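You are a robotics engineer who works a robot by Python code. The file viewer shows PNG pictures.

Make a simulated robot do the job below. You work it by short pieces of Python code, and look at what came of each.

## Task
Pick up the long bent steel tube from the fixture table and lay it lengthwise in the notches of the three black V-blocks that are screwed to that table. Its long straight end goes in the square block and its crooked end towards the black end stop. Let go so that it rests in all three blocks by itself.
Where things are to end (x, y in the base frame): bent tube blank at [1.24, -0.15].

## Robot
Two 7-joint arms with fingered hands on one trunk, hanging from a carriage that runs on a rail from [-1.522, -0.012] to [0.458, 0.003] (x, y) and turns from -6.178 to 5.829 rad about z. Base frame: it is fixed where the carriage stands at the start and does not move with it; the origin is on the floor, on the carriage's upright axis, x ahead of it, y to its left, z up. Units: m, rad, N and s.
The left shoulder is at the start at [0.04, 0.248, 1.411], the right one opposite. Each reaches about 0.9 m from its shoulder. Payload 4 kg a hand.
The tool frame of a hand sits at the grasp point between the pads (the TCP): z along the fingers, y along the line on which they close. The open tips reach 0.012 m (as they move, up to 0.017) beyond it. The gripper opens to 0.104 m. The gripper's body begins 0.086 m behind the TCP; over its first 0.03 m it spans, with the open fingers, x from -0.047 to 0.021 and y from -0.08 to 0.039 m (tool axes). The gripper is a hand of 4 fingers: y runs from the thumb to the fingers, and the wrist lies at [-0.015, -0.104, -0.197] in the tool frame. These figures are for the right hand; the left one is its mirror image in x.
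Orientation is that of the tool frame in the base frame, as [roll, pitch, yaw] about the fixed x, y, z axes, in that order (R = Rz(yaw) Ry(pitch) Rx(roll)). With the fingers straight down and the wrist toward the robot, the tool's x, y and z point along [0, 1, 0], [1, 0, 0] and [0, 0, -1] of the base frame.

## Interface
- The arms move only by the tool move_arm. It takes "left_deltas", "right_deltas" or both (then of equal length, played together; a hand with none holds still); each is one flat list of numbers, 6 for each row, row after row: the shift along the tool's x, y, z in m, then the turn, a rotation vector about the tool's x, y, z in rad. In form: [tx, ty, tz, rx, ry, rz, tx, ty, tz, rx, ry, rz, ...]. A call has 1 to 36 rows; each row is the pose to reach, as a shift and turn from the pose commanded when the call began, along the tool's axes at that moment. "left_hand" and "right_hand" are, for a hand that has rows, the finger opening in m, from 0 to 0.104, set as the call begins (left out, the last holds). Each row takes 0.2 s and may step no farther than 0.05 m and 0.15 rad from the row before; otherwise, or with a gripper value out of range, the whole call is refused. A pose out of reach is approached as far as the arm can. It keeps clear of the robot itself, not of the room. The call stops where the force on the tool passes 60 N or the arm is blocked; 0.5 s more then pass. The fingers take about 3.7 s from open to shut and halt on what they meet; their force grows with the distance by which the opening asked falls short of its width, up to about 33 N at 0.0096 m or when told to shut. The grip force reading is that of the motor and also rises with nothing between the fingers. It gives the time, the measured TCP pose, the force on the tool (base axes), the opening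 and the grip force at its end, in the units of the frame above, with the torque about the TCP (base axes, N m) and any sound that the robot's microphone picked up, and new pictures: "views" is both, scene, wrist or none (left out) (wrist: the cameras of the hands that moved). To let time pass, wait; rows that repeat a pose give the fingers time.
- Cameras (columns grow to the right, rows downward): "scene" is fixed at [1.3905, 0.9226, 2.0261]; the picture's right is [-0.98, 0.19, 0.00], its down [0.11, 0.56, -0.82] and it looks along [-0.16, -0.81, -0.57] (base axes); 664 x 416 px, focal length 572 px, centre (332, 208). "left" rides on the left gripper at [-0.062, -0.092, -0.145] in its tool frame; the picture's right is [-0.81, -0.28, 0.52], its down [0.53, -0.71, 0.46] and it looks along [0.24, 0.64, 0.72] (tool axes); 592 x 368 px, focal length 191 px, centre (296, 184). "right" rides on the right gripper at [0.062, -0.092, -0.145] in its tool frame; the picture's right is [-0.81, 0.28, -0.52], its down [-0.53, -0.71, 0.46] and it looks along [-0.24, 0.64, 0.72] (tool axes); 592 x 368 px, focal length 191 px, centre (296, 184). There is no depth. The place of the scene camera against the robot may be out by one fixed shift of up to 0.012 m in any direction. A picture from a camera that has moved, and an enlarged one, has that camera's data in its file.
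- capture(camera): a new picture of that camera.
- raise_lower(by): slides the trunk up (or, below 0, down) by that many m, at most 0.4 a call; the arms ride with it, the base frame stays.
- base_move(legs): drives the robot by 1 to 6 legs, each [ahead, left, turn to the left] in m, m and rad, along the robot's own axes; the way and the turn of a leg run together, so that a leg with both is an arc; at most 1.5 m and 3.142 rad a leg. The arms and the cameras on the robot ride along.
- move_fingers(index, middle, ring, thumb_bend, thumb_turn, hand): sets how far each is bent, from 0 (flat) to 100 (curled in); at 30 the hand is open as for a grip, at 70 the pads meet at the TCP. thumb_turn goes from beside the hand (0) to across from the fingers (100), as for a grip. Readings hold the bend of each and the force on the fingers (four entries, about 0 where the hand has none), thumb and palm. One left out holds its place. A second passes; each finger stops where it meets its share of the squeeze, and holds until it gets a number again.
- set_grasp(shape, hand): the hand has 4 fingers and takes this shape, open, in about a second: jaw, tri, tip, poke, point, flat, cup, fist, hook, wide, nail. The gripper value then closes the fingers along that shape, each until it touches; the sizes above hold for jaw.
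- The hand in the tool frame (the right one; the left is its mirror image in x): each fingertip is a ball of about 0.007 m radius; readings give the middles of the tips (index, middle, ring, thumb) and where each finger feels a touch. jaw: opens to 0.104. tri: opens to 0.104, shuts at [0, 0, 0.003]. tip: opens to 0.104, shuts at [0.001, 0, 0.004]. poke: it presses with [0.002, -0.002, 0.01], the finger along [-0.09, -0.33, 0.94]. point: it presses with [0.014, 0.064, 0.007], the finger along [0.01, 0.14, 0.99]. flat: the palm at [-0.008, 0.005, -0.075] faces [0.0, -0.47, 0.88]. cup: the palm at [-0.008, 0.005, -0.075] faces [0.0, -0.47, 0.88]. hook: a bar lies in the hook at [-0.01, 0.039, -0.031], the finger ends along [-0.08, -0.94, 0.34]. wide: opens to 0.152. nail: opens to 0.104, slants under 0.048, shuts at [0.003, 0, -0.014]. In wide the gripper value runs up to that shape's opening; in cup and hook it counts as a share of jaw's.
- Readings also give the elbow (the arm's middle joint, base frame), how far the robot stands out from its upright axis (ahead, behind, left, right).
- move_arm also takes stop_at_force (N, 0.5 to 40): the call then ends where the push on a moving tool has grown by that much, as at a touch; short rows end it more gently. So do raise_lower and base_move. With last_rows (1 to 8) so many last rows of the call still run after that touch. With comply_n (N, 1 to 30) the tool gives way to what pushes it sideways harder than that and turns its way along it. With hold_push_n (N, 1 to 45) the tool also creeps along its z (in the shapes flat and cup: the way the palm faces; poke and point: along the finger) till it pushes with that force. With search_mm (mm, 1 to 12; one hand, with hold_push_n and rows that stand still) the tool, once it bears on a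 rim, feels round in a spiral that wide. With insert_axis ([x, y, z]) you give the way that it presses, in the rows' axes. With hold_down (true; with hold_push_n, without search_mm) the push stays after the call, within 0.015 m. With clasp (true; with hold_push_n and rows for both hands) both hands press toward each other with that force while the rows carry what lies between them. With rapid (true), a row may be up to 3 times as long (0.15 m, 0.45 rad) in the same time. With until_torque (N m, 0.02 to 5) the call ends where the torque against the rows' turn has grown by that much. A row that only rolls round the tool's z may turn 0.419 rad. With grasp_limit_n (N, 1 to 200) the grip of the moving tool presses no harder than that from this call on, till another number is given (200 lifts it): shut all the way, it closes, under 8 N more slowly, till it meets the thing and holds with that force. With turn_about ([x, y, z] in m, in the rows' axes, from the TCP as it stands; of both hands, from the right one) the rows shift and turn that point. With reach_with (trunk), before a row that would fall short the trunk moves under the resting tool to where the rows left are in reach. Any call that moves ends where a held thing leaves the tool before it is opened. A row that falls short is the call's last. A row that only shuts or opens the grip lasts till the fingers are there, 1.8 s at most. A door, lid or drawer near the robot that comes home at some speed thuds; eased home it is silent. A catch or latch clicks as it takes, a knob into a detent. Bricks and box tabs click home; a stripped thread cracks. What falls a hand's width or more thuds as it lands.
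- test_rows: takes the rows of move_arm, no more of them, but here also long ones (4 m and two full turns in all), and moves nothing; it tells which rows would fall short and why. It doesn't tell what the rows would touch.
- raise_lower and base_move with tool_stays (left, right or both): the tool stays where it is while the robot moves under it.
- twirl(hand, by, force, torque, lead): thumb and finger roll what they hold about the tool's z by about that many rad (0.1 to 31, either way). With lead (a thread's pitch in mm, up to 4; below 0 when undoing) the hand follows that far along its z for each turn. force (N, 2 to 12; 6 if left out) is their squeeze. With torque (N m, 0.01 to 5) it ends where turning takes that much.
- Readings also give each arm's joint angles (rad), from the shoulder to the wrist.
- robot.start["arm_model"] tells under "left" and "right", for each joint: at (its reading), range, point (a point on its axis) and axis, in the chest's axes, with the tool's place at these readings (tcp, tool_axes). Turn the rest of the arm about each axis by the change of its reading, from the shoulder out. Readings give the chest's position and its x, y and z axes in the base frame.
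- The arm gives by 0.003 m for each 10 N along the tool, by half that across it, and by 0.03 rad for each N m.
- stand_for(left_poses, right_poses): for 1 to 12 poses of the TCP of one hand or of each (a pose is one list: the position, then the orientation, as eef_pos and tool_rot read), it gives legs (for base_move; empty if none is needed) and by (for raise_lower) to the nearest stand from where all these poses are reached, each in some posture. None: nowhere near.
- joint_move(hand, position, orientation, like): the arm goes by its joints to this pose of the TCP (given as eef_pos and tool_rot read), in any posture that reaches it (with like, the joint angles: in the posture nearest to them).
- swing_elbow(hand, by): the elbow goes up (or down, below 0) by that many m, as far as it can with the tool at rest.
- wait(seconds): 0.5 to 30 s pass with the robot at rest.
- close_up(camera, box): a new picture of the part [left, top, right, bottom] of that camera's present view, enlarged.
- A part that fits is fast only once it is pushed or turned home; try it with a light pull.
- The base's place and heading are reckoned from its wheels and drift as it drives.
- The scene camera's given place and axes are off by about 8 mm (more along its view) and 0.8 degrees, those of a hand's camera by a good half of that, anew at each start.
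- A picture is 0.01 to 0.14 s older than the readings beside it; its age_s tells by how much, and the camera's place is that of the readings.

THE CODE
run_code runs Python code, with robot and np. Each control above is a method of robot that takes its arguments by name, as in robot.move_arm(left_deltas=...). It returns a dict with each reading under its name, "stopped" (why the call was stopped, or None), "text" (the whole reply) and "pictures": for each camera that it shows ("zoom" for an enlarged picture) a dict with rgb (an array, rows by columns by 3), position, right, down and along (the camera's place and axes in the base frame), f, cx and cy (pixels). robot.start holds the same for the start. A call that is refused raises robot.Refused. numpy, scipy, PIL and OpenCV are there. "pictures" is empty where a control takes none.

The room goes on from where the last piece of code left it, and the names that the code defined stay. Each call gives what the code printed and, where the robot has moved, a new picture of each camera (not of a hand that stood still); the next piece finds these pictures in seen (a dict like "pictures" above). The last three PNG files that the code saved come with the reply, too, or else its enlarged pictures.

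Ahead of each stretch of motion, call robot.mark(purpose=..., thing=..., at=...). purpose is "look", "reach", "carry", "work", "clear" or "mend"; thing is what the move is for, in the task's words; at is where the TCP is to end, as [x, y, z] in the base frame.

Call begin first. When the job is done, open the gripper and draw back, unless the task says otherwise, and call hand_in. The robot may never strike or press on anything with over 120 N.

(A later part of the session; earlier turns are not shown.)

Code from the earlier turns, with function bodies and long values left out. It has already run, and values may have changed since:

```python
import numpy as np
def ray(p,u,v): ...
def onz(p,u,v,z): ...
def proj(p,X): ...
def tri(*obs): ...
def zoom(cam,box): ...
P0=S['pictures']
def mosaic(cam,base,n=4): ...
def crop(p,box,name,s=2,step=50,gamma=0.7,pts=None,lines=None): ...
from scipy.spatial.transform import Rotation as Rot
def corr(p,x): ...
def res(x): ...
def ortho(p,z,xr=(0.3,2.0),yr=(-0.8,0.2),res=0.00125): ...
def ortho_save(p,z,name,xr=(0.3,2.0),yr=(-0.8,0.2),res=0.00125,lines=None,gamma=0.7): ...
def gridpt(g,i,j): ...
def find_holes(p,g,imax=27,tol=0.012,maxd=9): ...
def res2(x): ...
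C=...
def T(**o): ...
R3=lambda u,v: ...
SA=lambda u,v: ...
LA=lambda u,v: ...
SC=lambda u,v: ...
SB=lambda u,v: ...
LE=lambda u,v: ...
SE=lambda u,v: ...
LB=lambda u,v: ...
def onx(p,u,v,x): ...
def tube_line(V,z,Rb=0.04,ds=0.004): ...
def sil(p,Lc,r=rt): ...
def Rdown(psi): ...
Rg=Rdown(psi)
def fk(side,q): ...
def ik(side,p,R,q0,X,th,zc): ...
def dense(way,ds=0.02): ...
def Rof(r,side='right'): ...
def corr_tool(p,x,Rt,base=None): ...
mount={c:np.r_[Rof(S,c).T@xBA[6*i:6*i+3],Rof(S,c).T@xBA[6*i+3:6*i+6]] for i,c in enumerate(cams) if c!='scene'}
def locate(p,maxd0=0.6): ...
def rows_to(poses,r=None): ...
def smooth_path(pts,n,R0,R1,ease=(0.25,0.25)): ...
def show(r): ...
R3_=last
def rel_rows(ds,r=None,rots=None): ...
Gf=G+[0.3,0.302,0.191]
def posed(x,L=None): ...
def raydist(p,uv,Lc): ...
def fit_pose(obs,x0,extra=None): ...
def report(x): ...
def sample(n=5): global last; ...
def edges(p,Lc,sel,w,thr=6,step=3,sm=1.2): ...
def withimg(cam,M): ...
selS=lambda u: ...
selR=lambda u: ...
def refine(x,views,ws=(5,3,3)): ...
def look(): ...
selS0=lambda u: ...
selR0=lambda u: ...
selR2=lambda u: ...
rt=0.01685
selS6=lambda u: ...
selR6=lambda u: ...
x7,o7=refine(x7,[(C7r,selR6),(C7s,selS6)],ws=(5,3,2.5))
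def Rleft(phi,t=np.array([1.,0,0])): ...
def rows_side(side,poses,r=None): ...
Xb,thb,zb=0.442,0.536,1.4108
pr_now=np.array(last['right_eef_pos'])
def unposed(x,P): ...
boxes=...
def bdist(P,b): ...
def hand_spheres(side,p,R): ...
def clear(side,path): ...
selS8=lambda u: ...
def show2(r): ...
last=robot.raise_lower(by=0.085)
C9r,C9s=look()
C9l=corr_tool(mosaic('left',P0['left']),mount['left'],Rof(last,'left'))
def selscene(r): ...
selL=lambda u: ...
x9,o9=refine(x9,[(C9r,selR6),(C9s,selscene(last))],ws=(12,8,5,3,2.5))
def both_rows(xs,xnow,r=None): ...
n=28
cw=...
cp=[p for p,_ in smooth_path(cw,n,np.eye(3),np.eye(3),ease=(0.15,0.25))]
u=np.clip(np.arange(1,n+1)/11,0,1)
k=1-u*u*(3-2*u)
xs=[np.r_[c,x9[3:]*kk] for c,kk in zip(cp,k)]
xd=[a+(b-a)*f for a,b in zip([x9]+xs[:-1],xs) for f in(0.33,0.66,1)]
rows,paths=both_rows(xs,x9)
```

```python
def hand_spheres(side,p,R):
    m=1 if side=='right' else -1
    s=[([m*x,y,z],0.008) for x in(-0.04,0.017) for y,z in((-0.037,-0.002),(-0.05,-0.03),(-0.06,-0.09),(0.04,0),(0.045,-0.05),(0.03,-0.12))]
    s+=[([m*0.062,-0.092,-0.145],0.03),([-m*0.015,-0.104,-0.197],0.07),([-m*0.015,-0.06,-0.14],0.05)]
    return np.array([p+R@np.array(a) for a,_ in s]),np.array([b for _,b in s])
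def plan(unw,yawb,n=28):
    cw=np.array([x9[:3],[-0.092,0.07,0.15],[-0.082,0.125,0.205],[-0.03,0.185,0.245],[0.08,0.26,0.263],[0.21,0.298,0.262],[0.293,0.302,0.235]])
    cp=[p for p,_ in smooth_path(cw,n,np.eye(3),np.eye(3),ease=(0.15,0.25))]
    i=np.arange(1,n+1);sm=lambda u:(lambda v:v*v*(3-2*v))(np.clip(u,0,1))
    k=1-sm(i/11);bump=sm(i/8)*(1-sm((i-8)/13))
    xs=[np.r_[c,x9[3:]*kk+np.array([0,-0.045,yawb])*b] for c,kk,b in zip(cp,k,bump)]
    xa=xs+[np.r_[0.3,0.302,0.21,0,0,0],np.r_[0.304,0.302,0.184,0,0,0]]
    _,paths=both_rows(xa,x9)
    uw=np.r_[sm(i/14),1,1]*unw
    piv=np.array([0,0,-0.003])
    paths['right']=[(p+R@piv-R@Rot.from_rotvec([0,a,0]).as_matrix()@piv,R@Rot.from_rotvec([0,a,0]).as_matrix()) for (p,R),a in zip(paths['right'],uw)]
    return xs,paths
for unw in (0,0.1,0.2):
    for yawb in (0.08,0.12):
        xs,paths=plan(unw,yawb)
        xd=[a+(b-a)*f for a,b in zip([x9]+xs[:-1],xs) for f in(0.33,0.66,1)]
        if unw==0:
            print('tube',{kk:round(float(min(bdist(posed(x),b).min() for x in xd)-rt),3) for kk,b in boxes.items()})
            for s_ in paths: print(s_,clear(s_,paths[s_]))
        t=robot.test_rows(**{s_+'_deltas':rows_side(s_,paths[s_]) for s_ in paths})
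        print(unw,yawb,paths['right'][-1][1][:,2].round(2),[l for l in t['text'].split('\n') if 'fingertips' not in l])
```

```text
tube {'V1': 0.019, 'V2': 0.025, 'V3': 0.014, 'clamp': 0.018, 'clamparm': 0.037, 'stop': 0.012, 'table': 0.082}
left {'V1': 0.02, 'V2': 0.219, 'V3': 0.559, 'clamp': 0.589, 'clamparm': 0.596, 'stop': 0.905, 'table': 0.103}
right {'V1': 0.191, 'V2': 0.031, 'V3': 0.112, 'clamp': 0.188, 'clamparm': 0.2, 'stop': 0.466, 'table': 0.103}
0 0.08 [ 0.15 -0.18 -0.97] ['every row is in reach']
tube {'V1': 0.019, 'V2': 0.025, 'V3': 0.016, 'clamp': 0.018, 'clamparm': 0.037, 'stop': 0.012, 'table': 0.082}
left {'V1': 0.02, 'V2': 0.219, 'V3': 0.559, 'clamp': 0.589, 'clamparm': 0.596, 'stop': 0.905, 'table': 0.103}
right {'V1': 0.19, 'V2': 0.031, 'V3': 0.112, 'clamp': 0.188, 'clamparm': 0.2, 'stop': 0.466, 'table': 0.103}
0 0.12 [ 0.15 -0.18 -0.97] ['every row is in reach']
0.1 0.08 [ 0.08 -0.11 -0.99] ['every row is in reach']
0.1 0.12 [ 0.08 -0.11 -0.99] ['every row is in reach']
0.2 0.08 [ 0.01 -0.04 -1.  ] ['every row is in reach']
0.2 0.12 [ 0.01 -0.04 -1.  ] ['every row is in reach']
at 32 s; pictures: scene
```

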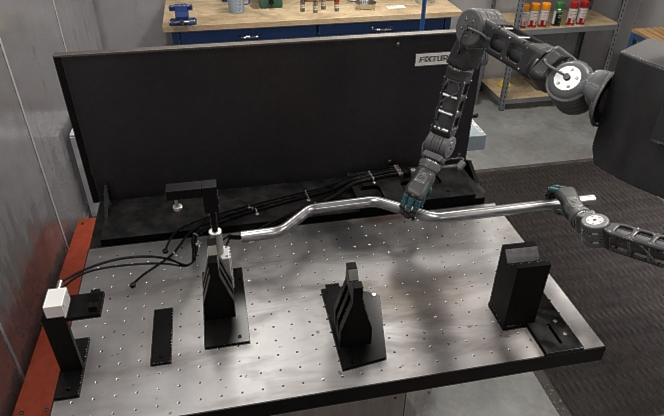

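```python
xs,paths=plan(0.1,0.12)
robot.mark(purpose='carry',thing='long bent steel tube',at=[float(v) for v in Gf])
last=robot.move_arm(**{s_+'_deltas':rows_side(s_,paths[s_][:-2]) for s_ in paths})
show2(last)
for s_ in paths: print(s_,'aim',paths[s_][-3][0].round(4))
CAr,CAs=look();CAl=corr_tool(mosaic('left',P0['left']),mount['left'],Rof(last,'left'))
xA,oA=refine(xs[-1],[(CAr,selR6),(CAs,selscene(last))],ws=(14,10,6,4,2.5));report(xA)
crop(CAr,[0,300,2100,1400],'a.png',s=0.7,step=100,lines=sil(CAr,posed(xA),rt),pts=oA[0][1])
crop(CAs,[100,750,2300,1400],'b.png',s=0.9,step=100,lines=sil(CAs,posed(xA),rt),pts=oA[1][1])
crop(CAl,[400,350,2100,1450],'c.png',s=0.7,step=100,lines=sil(CAl,posed(xA),rt))
```

```text
stopped stopped in row 9 (left hand): the held thing left the tool; the commanded pose is now the measured one t 34.6 chest [0.4422, 0.0034, 1.4962] []
left {'eef_pos': [0.4365, -0.2974, 1.1077], 'tool_rot': [2.209, -0.038, 0.1], 'force': [0.1, -0.2, 1.4], 'wrist_torque': [0.02, -0.01, -0.05], 'gripper_width': 0.0003, 'grip_force': 33.2, 'shape': 'jaw', 'bend': [72.0, 71.0, 71.0, 74.0, 100.0], 'finger forces': [5.2, 0.0, 0.0, 0.1, 4.5, 1.5], 'fingertips': [[-0.0063, 0.0009, 0.0018], [0.0101, 0.0029, 0.0022], [0.0273, 0.0062, -0.0016], [-0.0001, 0.0079, -0.0045]], 'touch': [[-0.0094, 0.0177, -0.058], None, None, [-0.009, -0.0146, -0.066]], 'joint angles': [-0.302, 0.216, -1.527, 1.758, 1.381, -0.473, -1.719], 'elbow': [0.248, 0.2225, 1.1903]}
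right {'eef_pos': [0.8756, -0.3032, 1.1264], 'tool_rot': [3.116, 0.194, 2.496], 'force': [-0.3, 0.4, -14.4], 'wrist_torque': [0.06, -0.11, 0.15], 'gripper_width': 0.0208, 'grip_force': 32.9, 'shape': 'jaw', 'bend': [62.0, 62.0, 64.0, 60.0, 99.0], 'finger forces': [16.1, 8.5, 4.3, 0.1, 31.5, 0.0], 'fingertips': [[0.0063, 0.0178, 0.003], [-0.0101, 0.0179, 0.0043], [-0.0274, 0.0164, -0.0004], [0.0034, -0.0203, 0.0033]], 'touch': [[0.0058, 0.0158, 0.0011], [-0.0094, 0.0136, 0.0017], [-0.0262, 0.0115, 0.0], [0.0033, -0.0157, 0.0003]], 'joint angles': [1.066, 2.288, -1.984, 2.349, 1.248, -0.084, -0.361], 'elbow': [0.5883, -0.5053, 1.5778]}
left aim [ 0.8108 -0.0753  1.1513]
right aim [ 1.2484 -0.1324  1.1465]
holes 59 rms 0.7 corr [-0.0008  0.0019 -0.0006 -0.0015  0.0008 -0.0006]
n [9, 44] median 0.54
pose [ 0.2823  0.3065  0.2399  0.0169 -0.0143  0.0287]
[[ 0.6776 -0.0798  1.1478]
 [ 1.1877 -0.0777  1.155 ]
 [ 1.3333 -0.2318  1.1544]
 [ 1.5494 -0.2245  1.1575]
 [ 1.6498 -0.1053  1.161 ]
 [ 1.7637 -0.1011  1.1627]]
at 35 s; pictures: scene, right, left, a.png, b.png, c.png
```

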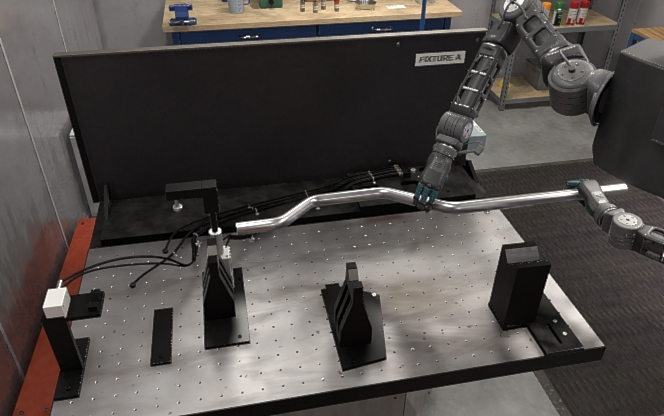

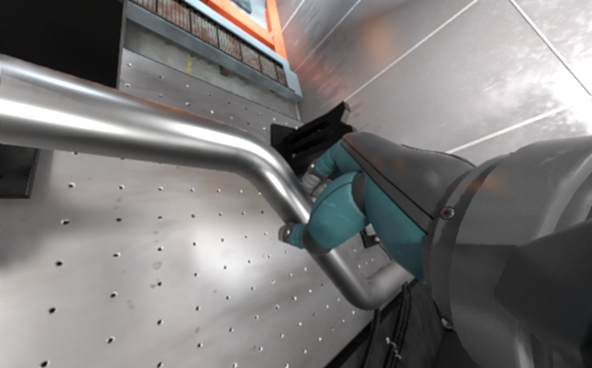

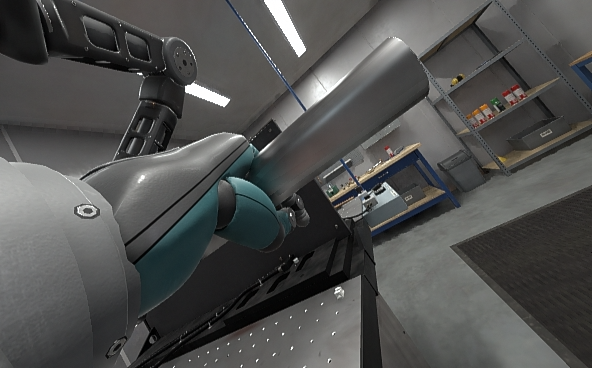

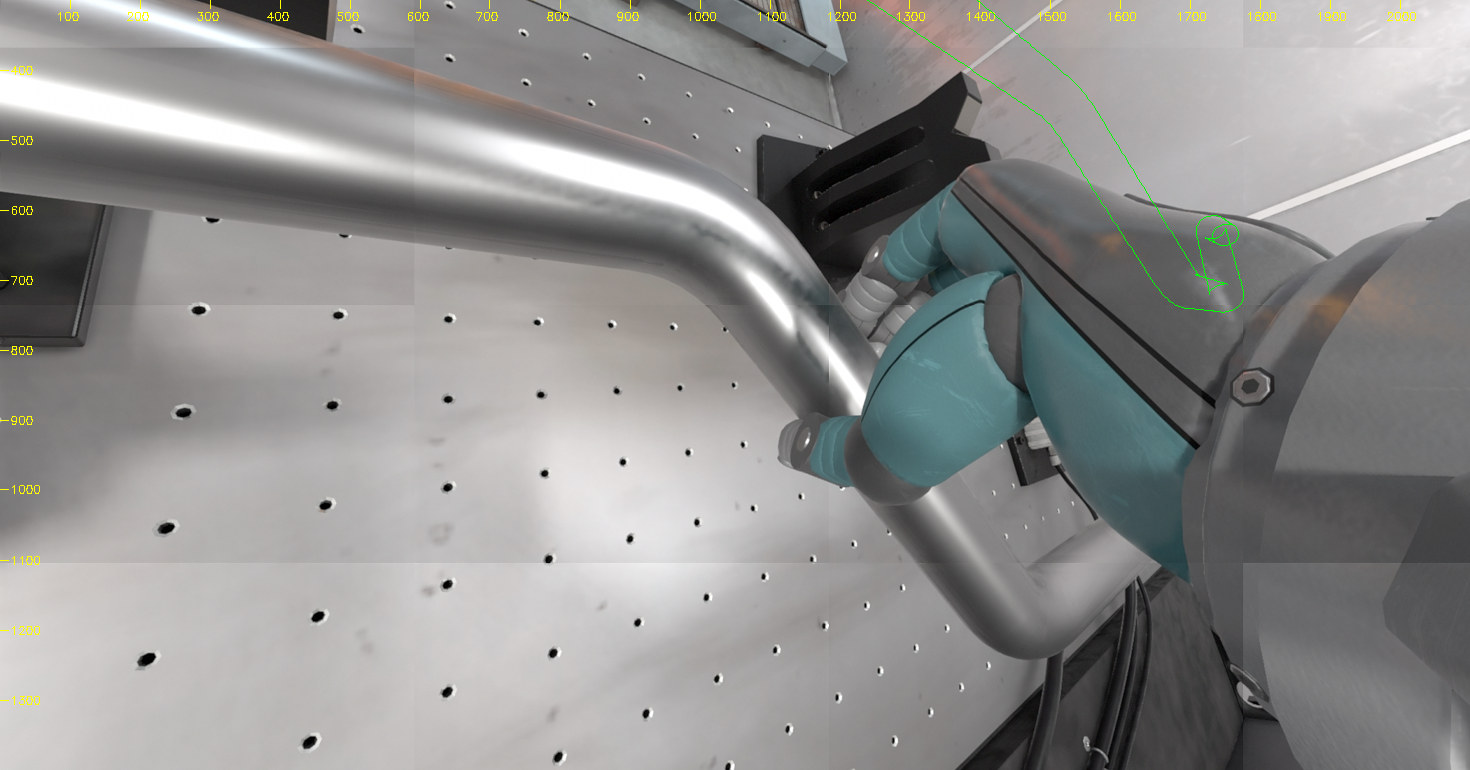

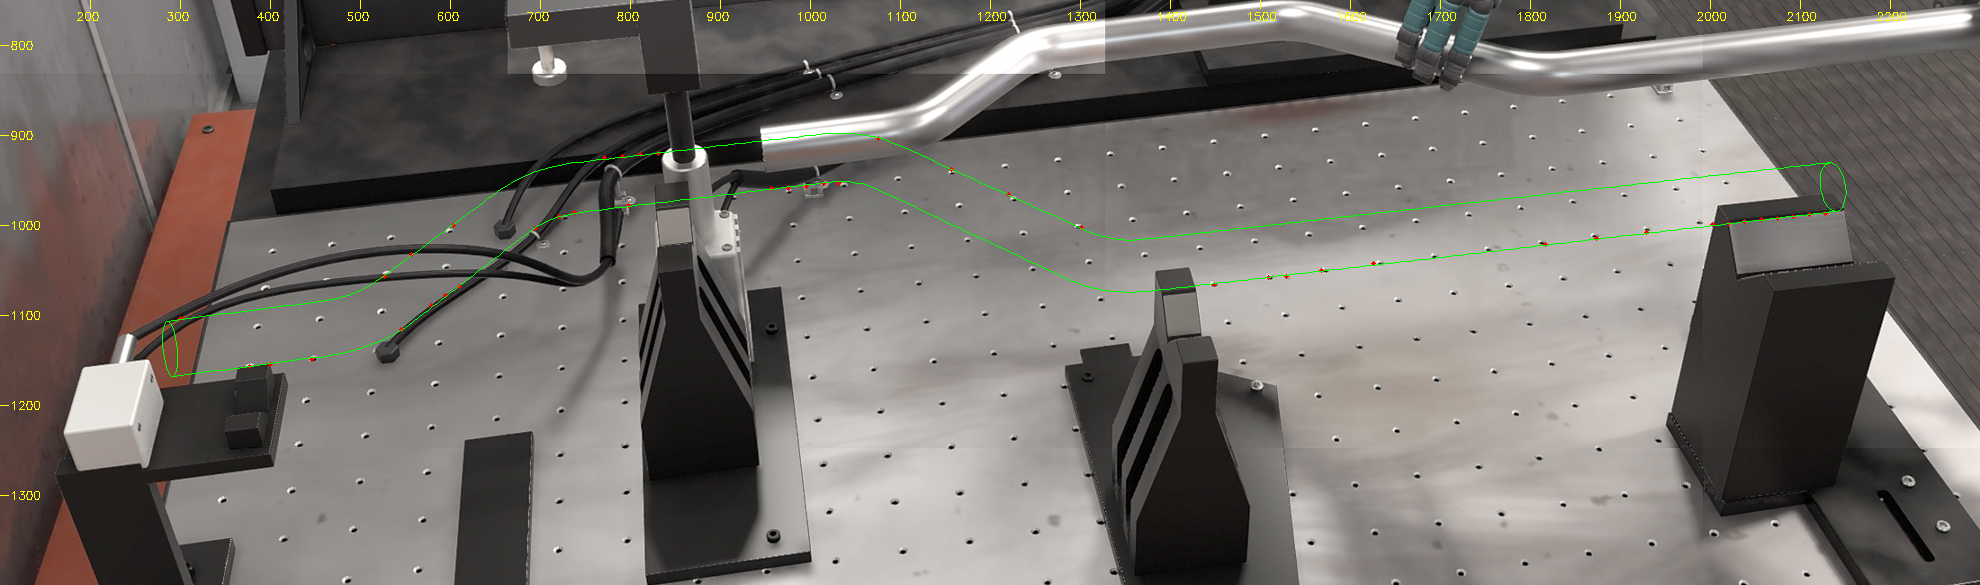

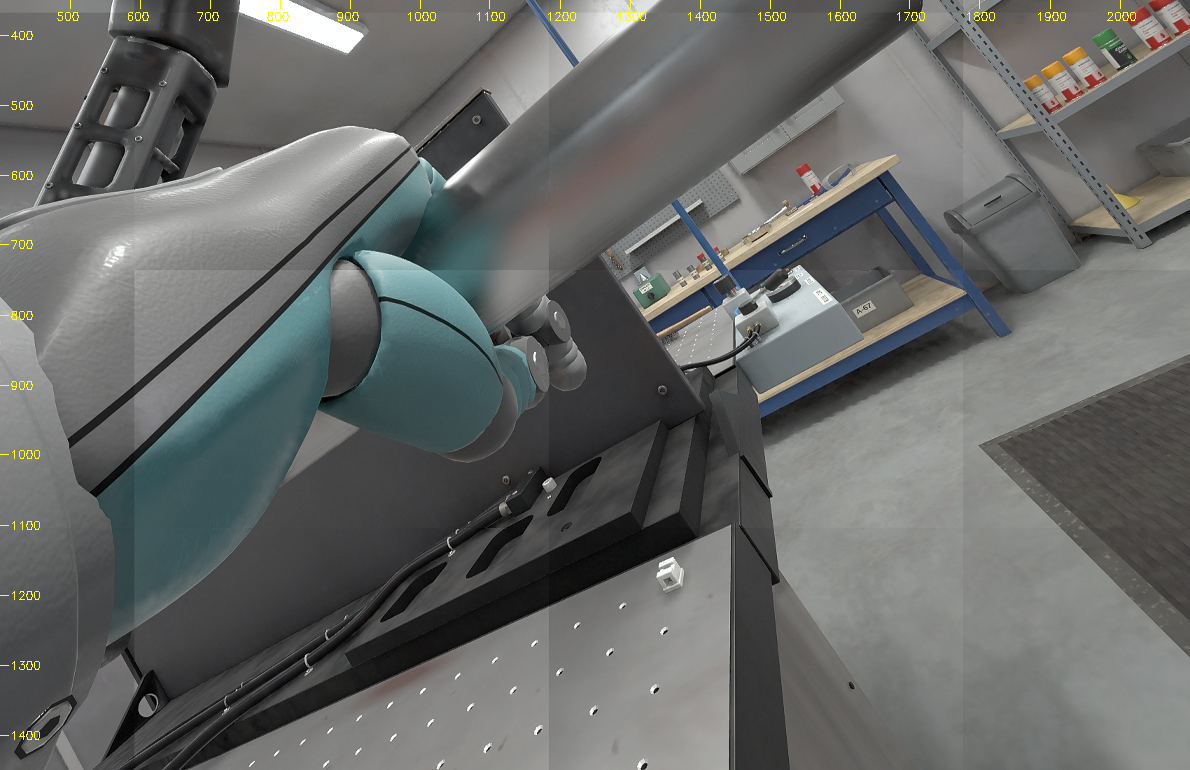

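```python
urA=np.array([(160,0),(400,58),(620,122),(720,170),(800,262),(0,191),(300,230),(600,263),(700,305),(770,400),(930,590),(1030,659)])/0.7+[0,300]
usA=np.array([(770,128),(770,172),(900,158),(1100,62),(1300,47),(1540,95),(1800,57),(1900,8)])/0.9+[100,750]
ulA=np.array([(655,0),(500,138),(880,57),(700,187),(560,288)])/0.7+[400,350]
xA,s=fit_pose([(CAr,urA),(CAs,usA),(CAl,ulA)],np.r_[-0.08,0.13,0.215,0,0.03,0]);report(xA);print(s.fun.round(1))
selRA=lambda u: u[0]<1140 and u[1]<860 or (u[1]>1040 and 1280<u[0]<1560)
xA,oA=refine(xA,[(CAr,selRA),(CAs,selscene(last)),(CAl,lambda u:u[0]>1200 and u[1]<720)],ws=(6,4,2.5));report(xA)
def in_tool(x,side,r=None):
    r=r or last;P=(posed(x)-np.array(r[side+'_eef_pos']))@Rof(r,side)
    i=np.argmin(np.linalg.norm(P,axis=1));t=P[i+2]-P[i-2];t/=np.linalg.norm(t)
    return (P[i]-t*P[i][0]/t[0]).round(4),t.round(3)
print('right',in_tool(xA,'right'),'left',in_tool(xA,'left'))
print('right at first',in_tool(np.zeros(6),'right',R3_))
crop(CAr,[0,100,2100,1400],'a.png',s=0.6,step=100,lines=sil(CAr,posed(xA),rt),pts=oA[0][1])
crop(CAs,[700,600,2656,1100],'b.png',s=1.0,step=100,lines=sil(CAs,posed(xA),rt),pts=oA[1][1])
crop(CAl,[400,100,1900,1200],'c.png',s=0.7,step=100,lines=sil(CAl,posed(xA),rt))
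```

```text
pose [-0.0871  0.1329  0.217   0.1831  0.0052  0.0295]
[[ 0.3082 -0.2552  1.1457]
 [ 0.8184 -0.2523  1.1422]
 [ 0.964  -0.4037  1.113 ]
 [ 1.1801 -0.3961  1.1127]
 [ 1.2805 -0.2787  1.1336]
 [ 1.3944 -0.2744  1.1335]]
[ -2.9   1.4   2.8   2.4  -1.4  -0.3   0.9   0.   -3.6   0.9   0.1   1.2
  -1.2  -3.9   1.2  -3.3   9.5   2.1 -13.9   2.9   1.8   1.8   1.9   1.9
   1.9  -0.1   0.1   0.    3.7  -0.5   0.6]
n [31, 132, 5] median 0.52
pose [-0.0796  0.1316  0.2153  0.1777  0.0074  0.0184]
[[ 0.3163 -0.2504  1.1454]
 [ 0.8265 -0.2529  1.1403]
 [ 0.9704 -0.406   1.1115]
 [ 1.1865 -0.4008  1.1104]
 [ 1.2882 -0.2844  1.1304]
 [ 1.4022 -0.2812  1.1299]]
right (array([ 0.    , -0.0011, -0.0044]), array([-0.932, -0.177,  0.317])) left (array([ 0.    ,  0.0015, -0.0594]), array([0.993, 0.024, 0.113]))
right at first (array([ 0.    , -0.0029, -0.0037]), array([-1.   , -0.021, -0.   ]))
at 35 s; pictures: a.png, b.png, c.png
```

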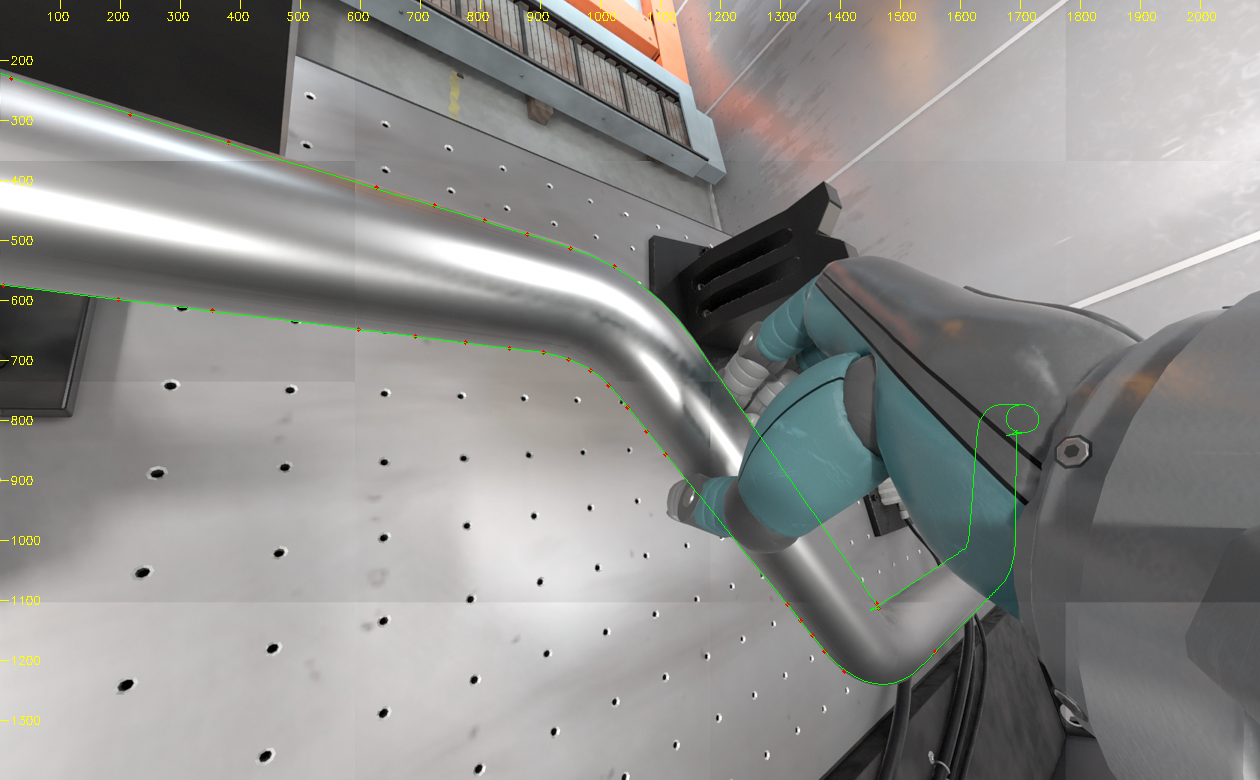

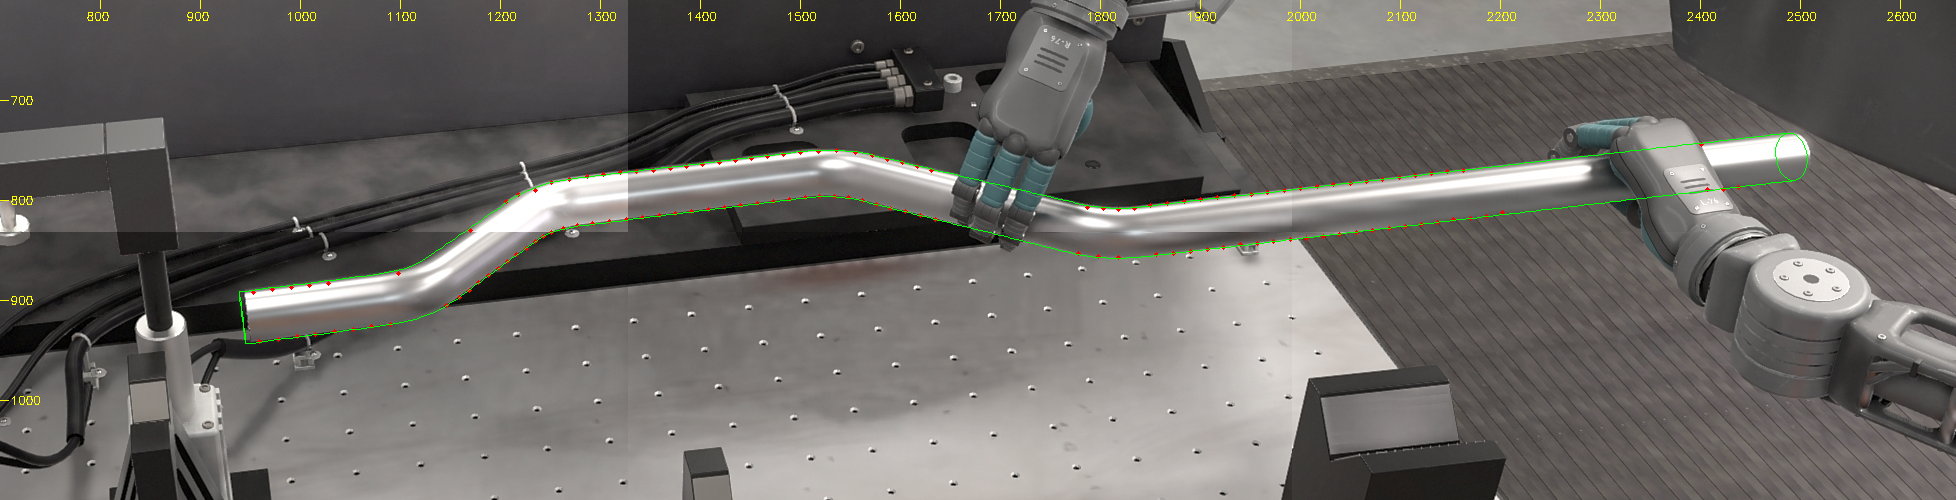

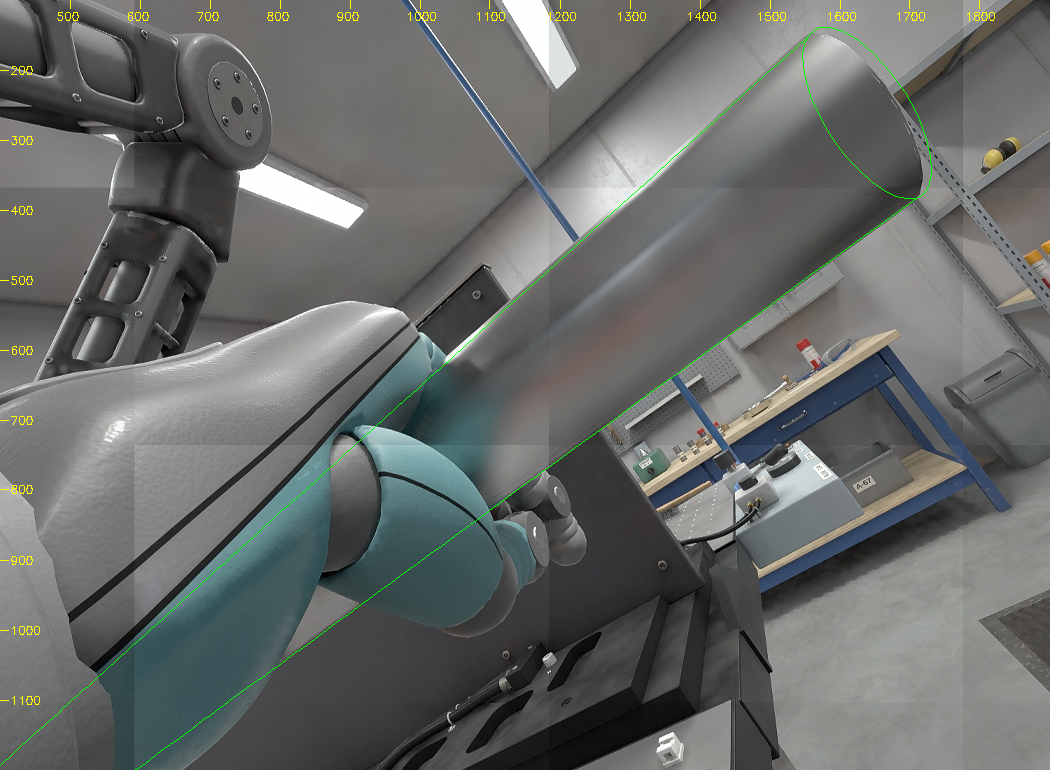

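```python
def hand_spheres(side,p,R):
    m=1 if side=='right' else -1
    prof=((-0.037,-0.002),(-0.05,-0.03),(-0.06,-0.09),(0.04,0),(0.045,-0.05),(0.03,-0.12)) if side=='right' else ((0,0.004),(-0.025,-0.01),(-0.048,-0.035),(-0.06,-0.09),(0.03,0),(0.045,-0.05),(0.03,-0.12))
    s=[([m*x,y,z],0.008) for x in(-0.04,0.017) for y,z in prof]
    s+=[([m*0.062,-0.092,-0.145],0.03),([-m*0.015,-0.104,-0.197],0.07),([-m*0.015,-0.06,-0.14],0.045)]
    return np.array([p+R@np.array(a) for a,_ in s]),np.array([b for _,b in s])
Rrel=Rot.from_rotvec(xA[3:]).as_matrix().T@Rof(last)
print('right hand vs first grip (tool axes)',Rot.from_matrix(Rg.T@Rrel).as_rotvec().round(3))
sm=lambda u:(lambda v:v*v*(3-2*v))(np.clip(u,0,1))
def plan2(unw,n=26,nl=16):
    cw=np.array([xA[:3],[-0.03,0.165,0.25],[0.045,0.235,0.277],[0.14,0.294,0.286],[0.25,0.302,0.282],[0.295,0.302,0.238]])
    cp=[p for p,_ in smooth_path(cw,n,np.eye(3),np.eye(3),ease=(0.2,0.25))]
    i=np.arange(1,n+1);k=1-sm(i/nl)
    xs=[np.r_[c,xA[3:]*kk] for c,kk in zip(cp,k)]
    xa=xs+[np.r_[0.3,0.302,0.21,0,0,0],np.r_[0.304,0.302,0.184,0,0,0]]
    _,paths=both_rows(xa,xA)
    uw=np.r_[sm(i/12),1,1]*unw;piv=np.array([0,0,-0.004])
    paths['right']=[(p+R@piv-R@Rot.from_rotvec([0,a,0]).as_matrix()@piv,R@Rot.from_rotvec([0,a,0]).as_matrix()) for (p,R),a in zip(paths['right'],uw)]
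    return xs,paths
for unw in (0,0.1,0.2):
    xs,paths=plan2(unw)
    xd=[a+(b-a)*f for a,b in zip([xA]+xs[:-1],xs) for f in(0.33,0.66,1)]
    if unw==0:
        print('tube',{kk:round(float(min(bdist(posed(x),b).min() for x in xd)-rt),3) for kk,b in boxes.items()})
        for s_ in paths: print(s_,clear(s_,paths[s_]))
    t=robot.test_rows(**{s_+'_deltas':rows_side(s_,paths[s_]) for s_ in paths})
    print(unw,paths['right'][-1][1][:,2].round(2),[l for l in t['text'].split('\n') if 'fingertips' not in l])
```

```text
right hand vs first grip (tool axes) [ 0.086 -0.316 -0.178]
tube {'V1': 0.022, 'V2': 0.028, 'V3': 0.013, 'clamp': 0.006, 'clamparm': 0.017, 'stop': 0.014, 'table': 0.195}
left {'V1': 0.019, 'V2': 0.221, 'V3': 0.554, 'clamp': 0.579, 'clamparm': 0.588, 'stop': 0.92, 'table': 0.097}
right {'V1': 0.194, 'V2': 0.034, 'V3': 0.116, 'clamp': 0.185, 'clamparm': 0.196, 'stop': 0.467, 'table': 0.178}
0 [ 0.17 -0.27 -0.95] ['every row is in reach']
0.1 [ 0.1  -0.21 -0.97] ['every row is in reach']
0.2 [ 0.02 -0.15 -0.99] ['every row is in reach']
at 35 s; pictures: scene
```

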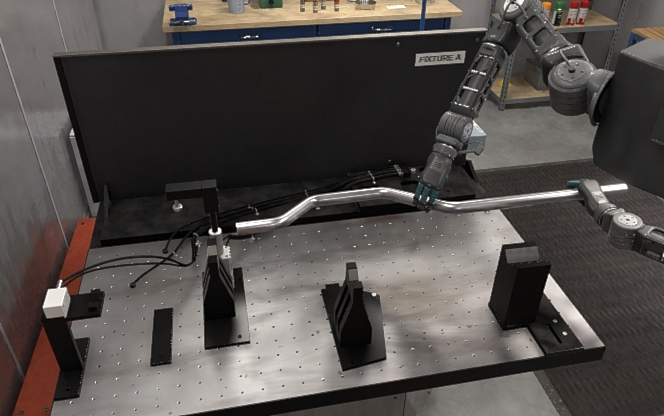

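```python
def plan2(w1,n=26,nl=16):
    cw=np.array([xA[:3],w1,[0.035,0.255,0.278],[0.14,0.298,0.286],[0.25,0.302,0.282],[0.295,0.302,0.238]])
    cp=[p for p,_ in smooth_path(cw,n,np.eye(3),np.eye(3),ease=(0.2,0.25))]
    i=np.arange(1,n+1);k=1-sm(i/nl)
    xs=[np.r_[c,xA[3:]*kk] for c,kk in zip(cp,k)]
    return xs,both_rows(xs+[np.r_[0.3,0.302,0.21,0,0,0],np.r_[0.304,0.302,0.184,0,0,0]],xA)[1]
ok=False
for w1 in ([-0.052,0.18,0.248],[-0.045,0.175,0.248],[-0.038,0.172,0.25]):
    xs,paths=plan2(w1)
    xd=[a+(b-a)*f for a,b in zip([xA]+xs[:-1],xs) for f in(0.33,0.66,1)]
    print('tube-clamp',[round(float(bdist(posed(x),boxes['clamp']).min()-rt),3) for x in xs[:14]])
    t=robot.test_rows(**{s_+'_deltas':rows_side(s_,paths[s_]) for s_ in paths})
    print(w1,[l for l in t['text'].split('\n') if 'fingertips' not in l])
    if t['text'].startswith('every row'): ok=True;break
if ok:
    robot.mark(purpose='carry',thing='long bent steel tube',at=[float(v) for v in Gf])
    last=robot.move_arm(**{s_+'_deltas':rows_side(s_,paths[s_][:-2]) for s_ in paths})
    show2(last)
    for s_ in paths: print(s_,'aim',paths[s_][-3][0].round(4))
```

```text
tube-clamp [0.01, 0.012, 0.015, 0.024, 0.037, 0.053, 0.068, 0.082, 0.094, 0.088, 0.08, 0.072, 0.064, 0.055]
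[-0.052, 0.18, 0.248] ['every row is in reach']
stopped None t 40.4 chest [0.4418, 0.0031, 1.4963] []
left {'eef_pos': [0.8117, -0.1242, 1.1281], 'tool_rot': [2.033, -0.028, 0.089], 'force': [-1.6, 0.0, 1.6], 'wrist_torque': [0.0, -0.02, 0.13], 'gripper_width': 0.0002, 'grip_force': 33.0, 'shape': 'jaw', 'bend': [72.0, 71.0, 72.0, 75.0, 100.0], 'finger forces': [6.5, 0.0, 0.0, 0.0, 6.1, 1.5], 'fingertips': [[-0.0084, 0.0017, 0.0035], [0.0082, 0.0032, 0.0022], [0.0269, 0.0017, -0.0039], [-0.0011, 0.0082, -0.0055]], 'touch': [[-0.0095, 0.0177, -0.058], None, None, [-0.0095, -0.015, -0.066]], 'joint angles': [0.473, -0.086, -1.21, 1.11, 2.344, -0.995, -1.957], 'elbow': [0.5161, 0.2676, 1.2158]}
right {'eef_pos': [1.25, -0.1334, 1.1473], 'tool_rot': [-3.023, 0.305, 2.51], 'force': [1.9, -0.9, -15.8], 'wrist_torque': [0.02, -0.09, 0.1], 'gripper_width': 0.0207, 'grip_force': 33.1, 'shape': 'jaw', 'bend': [62.0, 61.0, 63.0, 60.0, 99.0], 'finger forces': [16.9, 9.5, 4.0, 0.1, 29.5, 0.0], 'fingertips': [[0.0081, 0.0178, 0.0039], [-0.0105, 0.0192, 0.0031], [-0.0267, 0.0172, -0.0001], [0.004, -0.0193, 0.003]], 'touch': [[0.0067, 0.0151, 0.0003], [-0.0099, 0.0133, 0.0023], [-0.026, 0.0131, 0.0002], [0.0025, -0.0165, 0.0003]], 'joint angles': [1.508, 1.136, -1.892, 1.278, 1.456, -0.616, -0.225], 'elbow': [0.89, -0.3493, 1.4779]}
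left aim [ 0.8115 -0.1234  1.1252]
right aim [ 1.2503 -0.1335  1.1486]
at 40 s; pictures: scene, right, left
```

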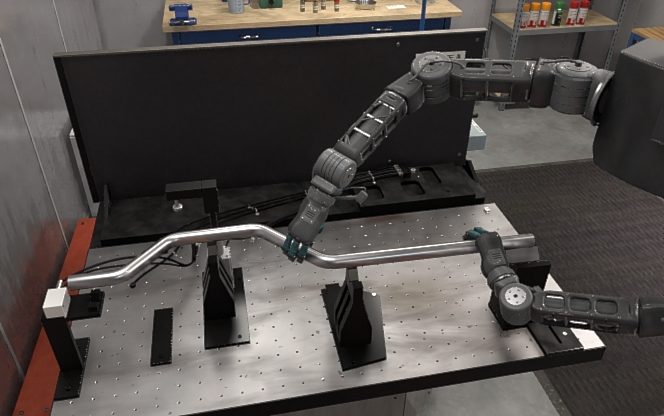

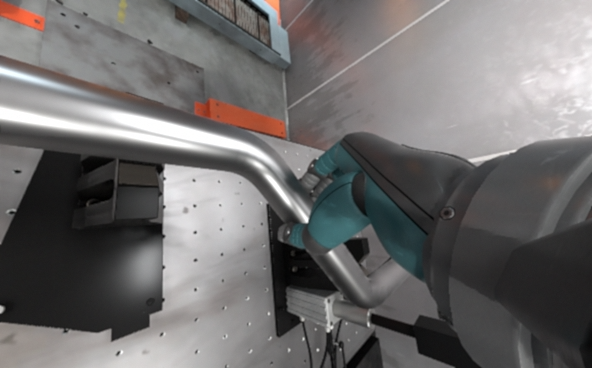

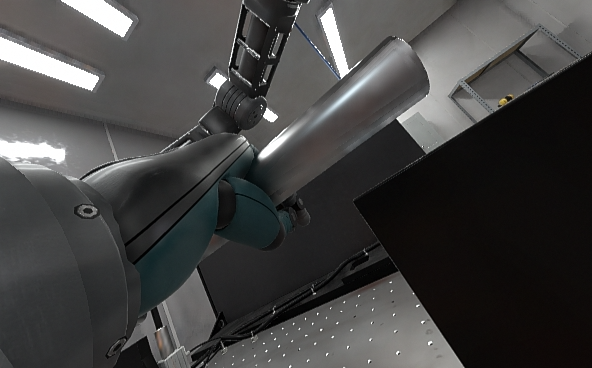

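```python
CBr,CBs=look();CBl=corr_tool(mosaic('left',P0['left']),mount['left'],Rof(last,'left'))
xB,oB=refine(xs[-1],[(CBr,selRA),(CBs,selscene(last))],ws=(12,8,6,4,2.5,2.5));report(xB)
print('right',in_tool(xB,'right'),'left',in_tool(xB,'left'))
crop(CBr,[0,100,2100,1400],'a.png',s=0.6,step=100,lines=sil(CBr,posed(xB),rt),pts=oB[0][1])
crop(CBs,[100,750,2300,1400],'b.png',s=0.9,step=100,lines=sil(CBs,posed(xB),rt),pts=oB[1][1])
crop(CBl,[400,100,2368,1472],'c.png',s=0.6,step=100,lines=sil(CBl,posed(xB),rt))
```

```text
holes 23 rms 0.51 corr [ 0.0014  0.0033  0.0004 -0.0004  0.0043 -0.0012]
n [22, 109] median 0.35
pose [ 0.2985  0.3006  0.2361  0.0115  0.0085 -0.0044]
[[ 0.6958 -0.0672  1.1566]
 [ 1.2058 -0.0819  1.1521]
 [ 1.3462 -0.2408  1.1491]
 [ 1.5624 -0.2406  1.1472]
 [ 1.6667 -0.1248  1.1477]
 [ 1.7807 -0.1243  1.1467]]
right (array([ 0.    ,  0.0008, -0.0041]), array([-0.927, -0.176,  0.33 ])) left (array([ 0.    ,  0.0005, -0.0607]), array([0.992, 0.02 , 0.121]))
at 40 s; pictures: a.png, b.png, c.png
```

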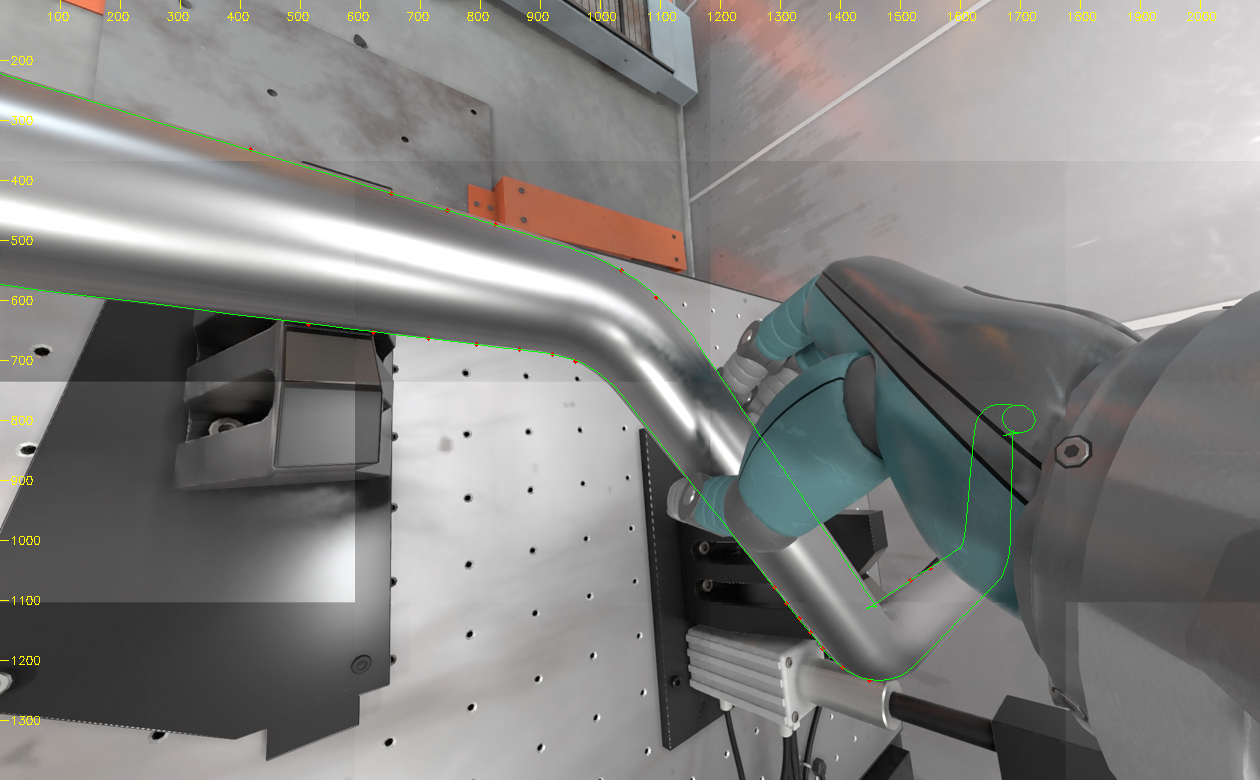

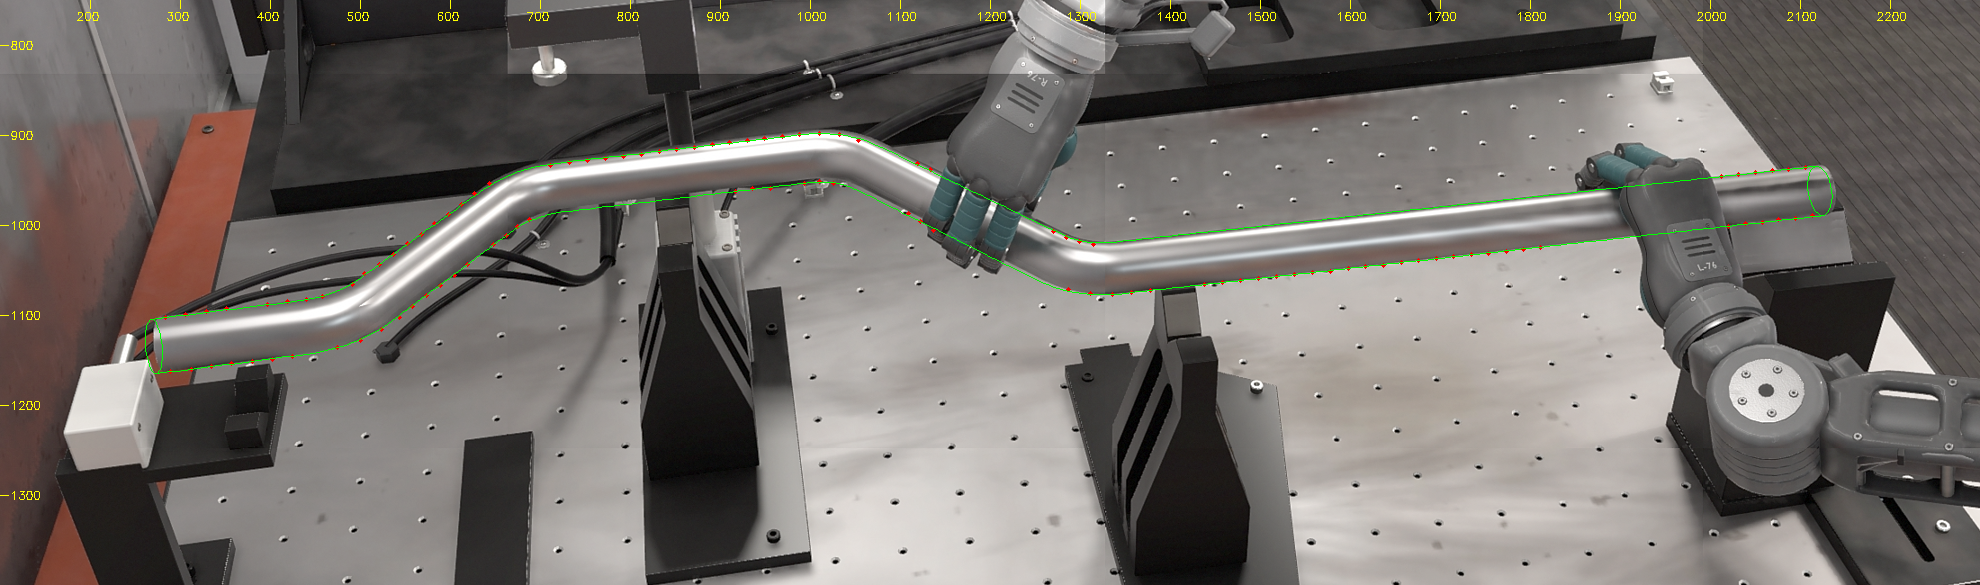

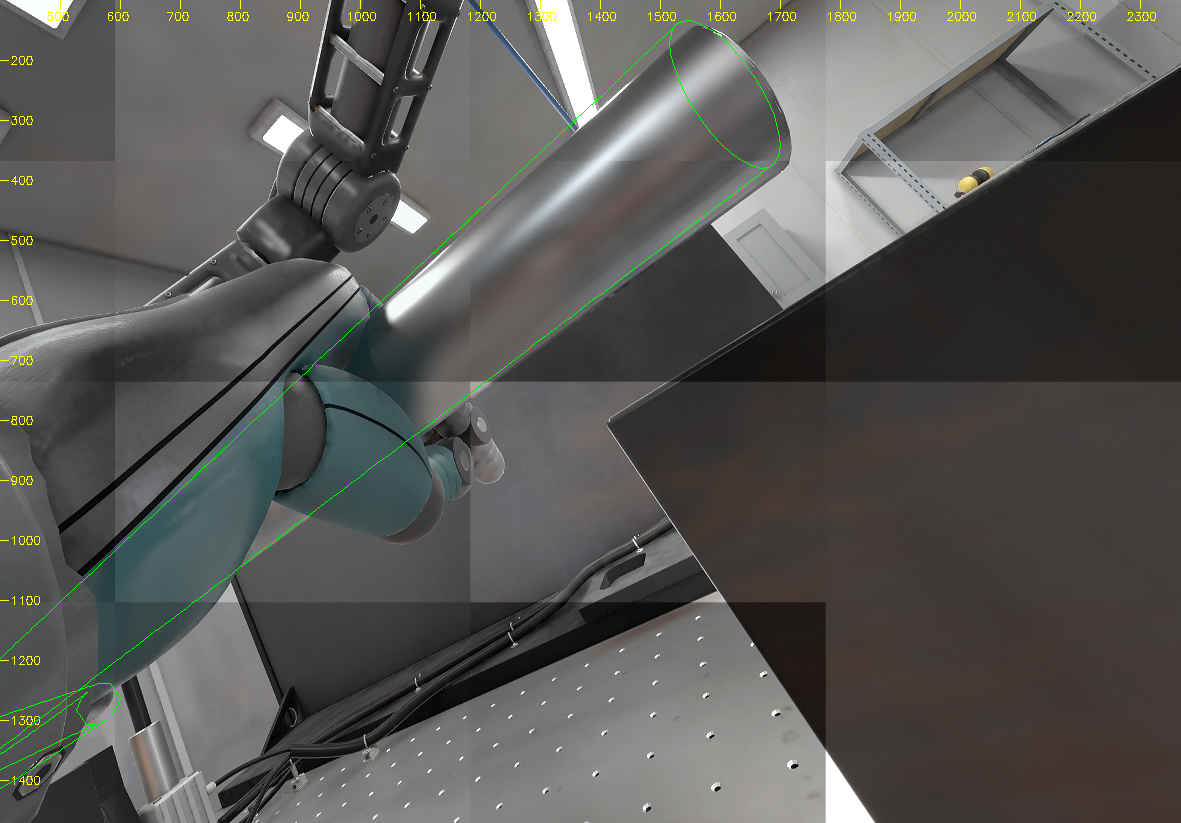

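```python
xT=np.r_[0.303,0.302,0.191,0,0,0]
dzs=[0.231,0.226,0.221,0.216,0.211,0.206,0.201,0.197,0.194,0.192,0.190,0.1885]
xs=[]
for i,dz in enumerate(dzs):
    x=xB+(xT-xB)*min(1,(i+1)/6);x[2]=dz;xs.append(x)
rows,paths=both_rows(xs,xB)
robot.mark(purpose='carry',thing='long bent steel tube',at=[float(v) for v in paths['right'][-1][0]])
last=robot.move_arm(**rows,stop_at_force=12)
show2(last)
for s_ in paths: print(s_,'aim',paths[s_][-1][0].round(4))
CCr,CCs=look();CCl=corr_tool(mosaic('left',P0['left']),mount['left'],Rof(last,'left'))
xC,oC=refine(xT,[(CCr,selRA),(CCs,selscene(last))],ws=(10,7,5,4,2.5,2.5));report(xC)
crop(CCr,[0,100,2100,1400],'a.png',s=0.6,step=100,lines=sil(CCr,posed(xC),rt),pts=oC[0][1])
crop(CCs,[100,750,2300,1400],'b.png',s=0.9,step=100,lines=sil(CCs,posed(xC),rt),pts=oC[1][1])
```

```text
stopped stopped in row 12 (left hand): the force on the tool changed by as much as was asked; the commanded pose now lies on the row's line, as far along as the tool got t 43.6 chest [0.4418, 0.0032, 1.4964] []
left {'eef_pos': [0.8176, -0.1232, 1.0804], 'tool_rot': [2.026, -0.034, 0.094], 'force': [-2.2, 1.2, 3.0], 'wrist_torque': [0.12, -0.08, 0.07], 'gripper_width': 0.0002, 'grip_force': 33.2, 'shape': 'jaw', 'bend': [71.0, 71.0, 72.0, 76.0, 100.0], 'finger forces': [7.5, 0.0, 0.0, 0.0, 7.3, 2.8], 'fingertips': [[-0.0084, 0.0017, 0.0035], [0.0082, 0.0032, 0.0022], [0.0269, 0.0017, -0.0039], [-0.0011, 0.0082, -0.0055]], 'touch': [[-0.0092, 0.0182, -0.0583], None, None, [-0.0099, -0.0148, -0.0668]], 'joint angles': [0.541, -0.157, -1.335, 0.848, 2.566, -1.077, -2.171], 'elbow': [0.5379, 0.2532, 1.2285]}
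right {'eef_pos': [1.2541, -0.1326, 1.1035], 'tool_rot': [-3.02, 0.315, 2.517], 'force': [2.2, -0.8, -15.6], 'wrist_torque': [0.01, -0.05, 0.15], 'gripper_width': 0.0209, 'grip_force': 32.8, 'shape': 'jaw', 'bend': [62.0, 61.0, 63.0, 60.0, 100.0], 'finger forces': [16.2, 9.6, 5.1, 0.0, 29.0, 0.0], 'fingertips': [[0.0047, 0.0185, 0.0027], [-0.0117, 0.0188, 0.0037], [-0.0252, 0.0167, 0.0], [0.004, -0.0193, 0.003]], 'touch': [[0.0047, 0.0152, 0.0006], [-0.0099, 0.0142, 0.0017], [-0.025, 0.0129, -0.0005], [0.002, -0.0148, -0.0006]], 'joint angles': [1.417, 1.07, -1.901, 1.183, 1.473, -0.525, -0.244], 'elbow': [0.8963, -0.3305, 1.4596]}
left aim [ 0.8163 -0.1251  1.0766]
right aim [ 1.2545 -0.1321  1.0996]
holes 21 rms 0.54 corr [ 0.0015  0.0013  0.0004 -0.0006  0.0016 -0.0018]
n [21, 91] median 0.61
pose [ 0.2993  0.304   0.1919 -0.0355  0.0137 -0.0032]
[[ 0.6965 -0.0644  1.112 ]
 [ 1.2065 -0.0786  1.1055]
 [ 1.3471 -0.2372  1.1092]
 [ 1.5633 -0.2369  1.1062]
 [ 1.6674 -0.121   1.1007]
 [ 1.7814 -0.1204  1.0991]]
at 44 s; pictures: scene, right, left, a.png, b.png
```

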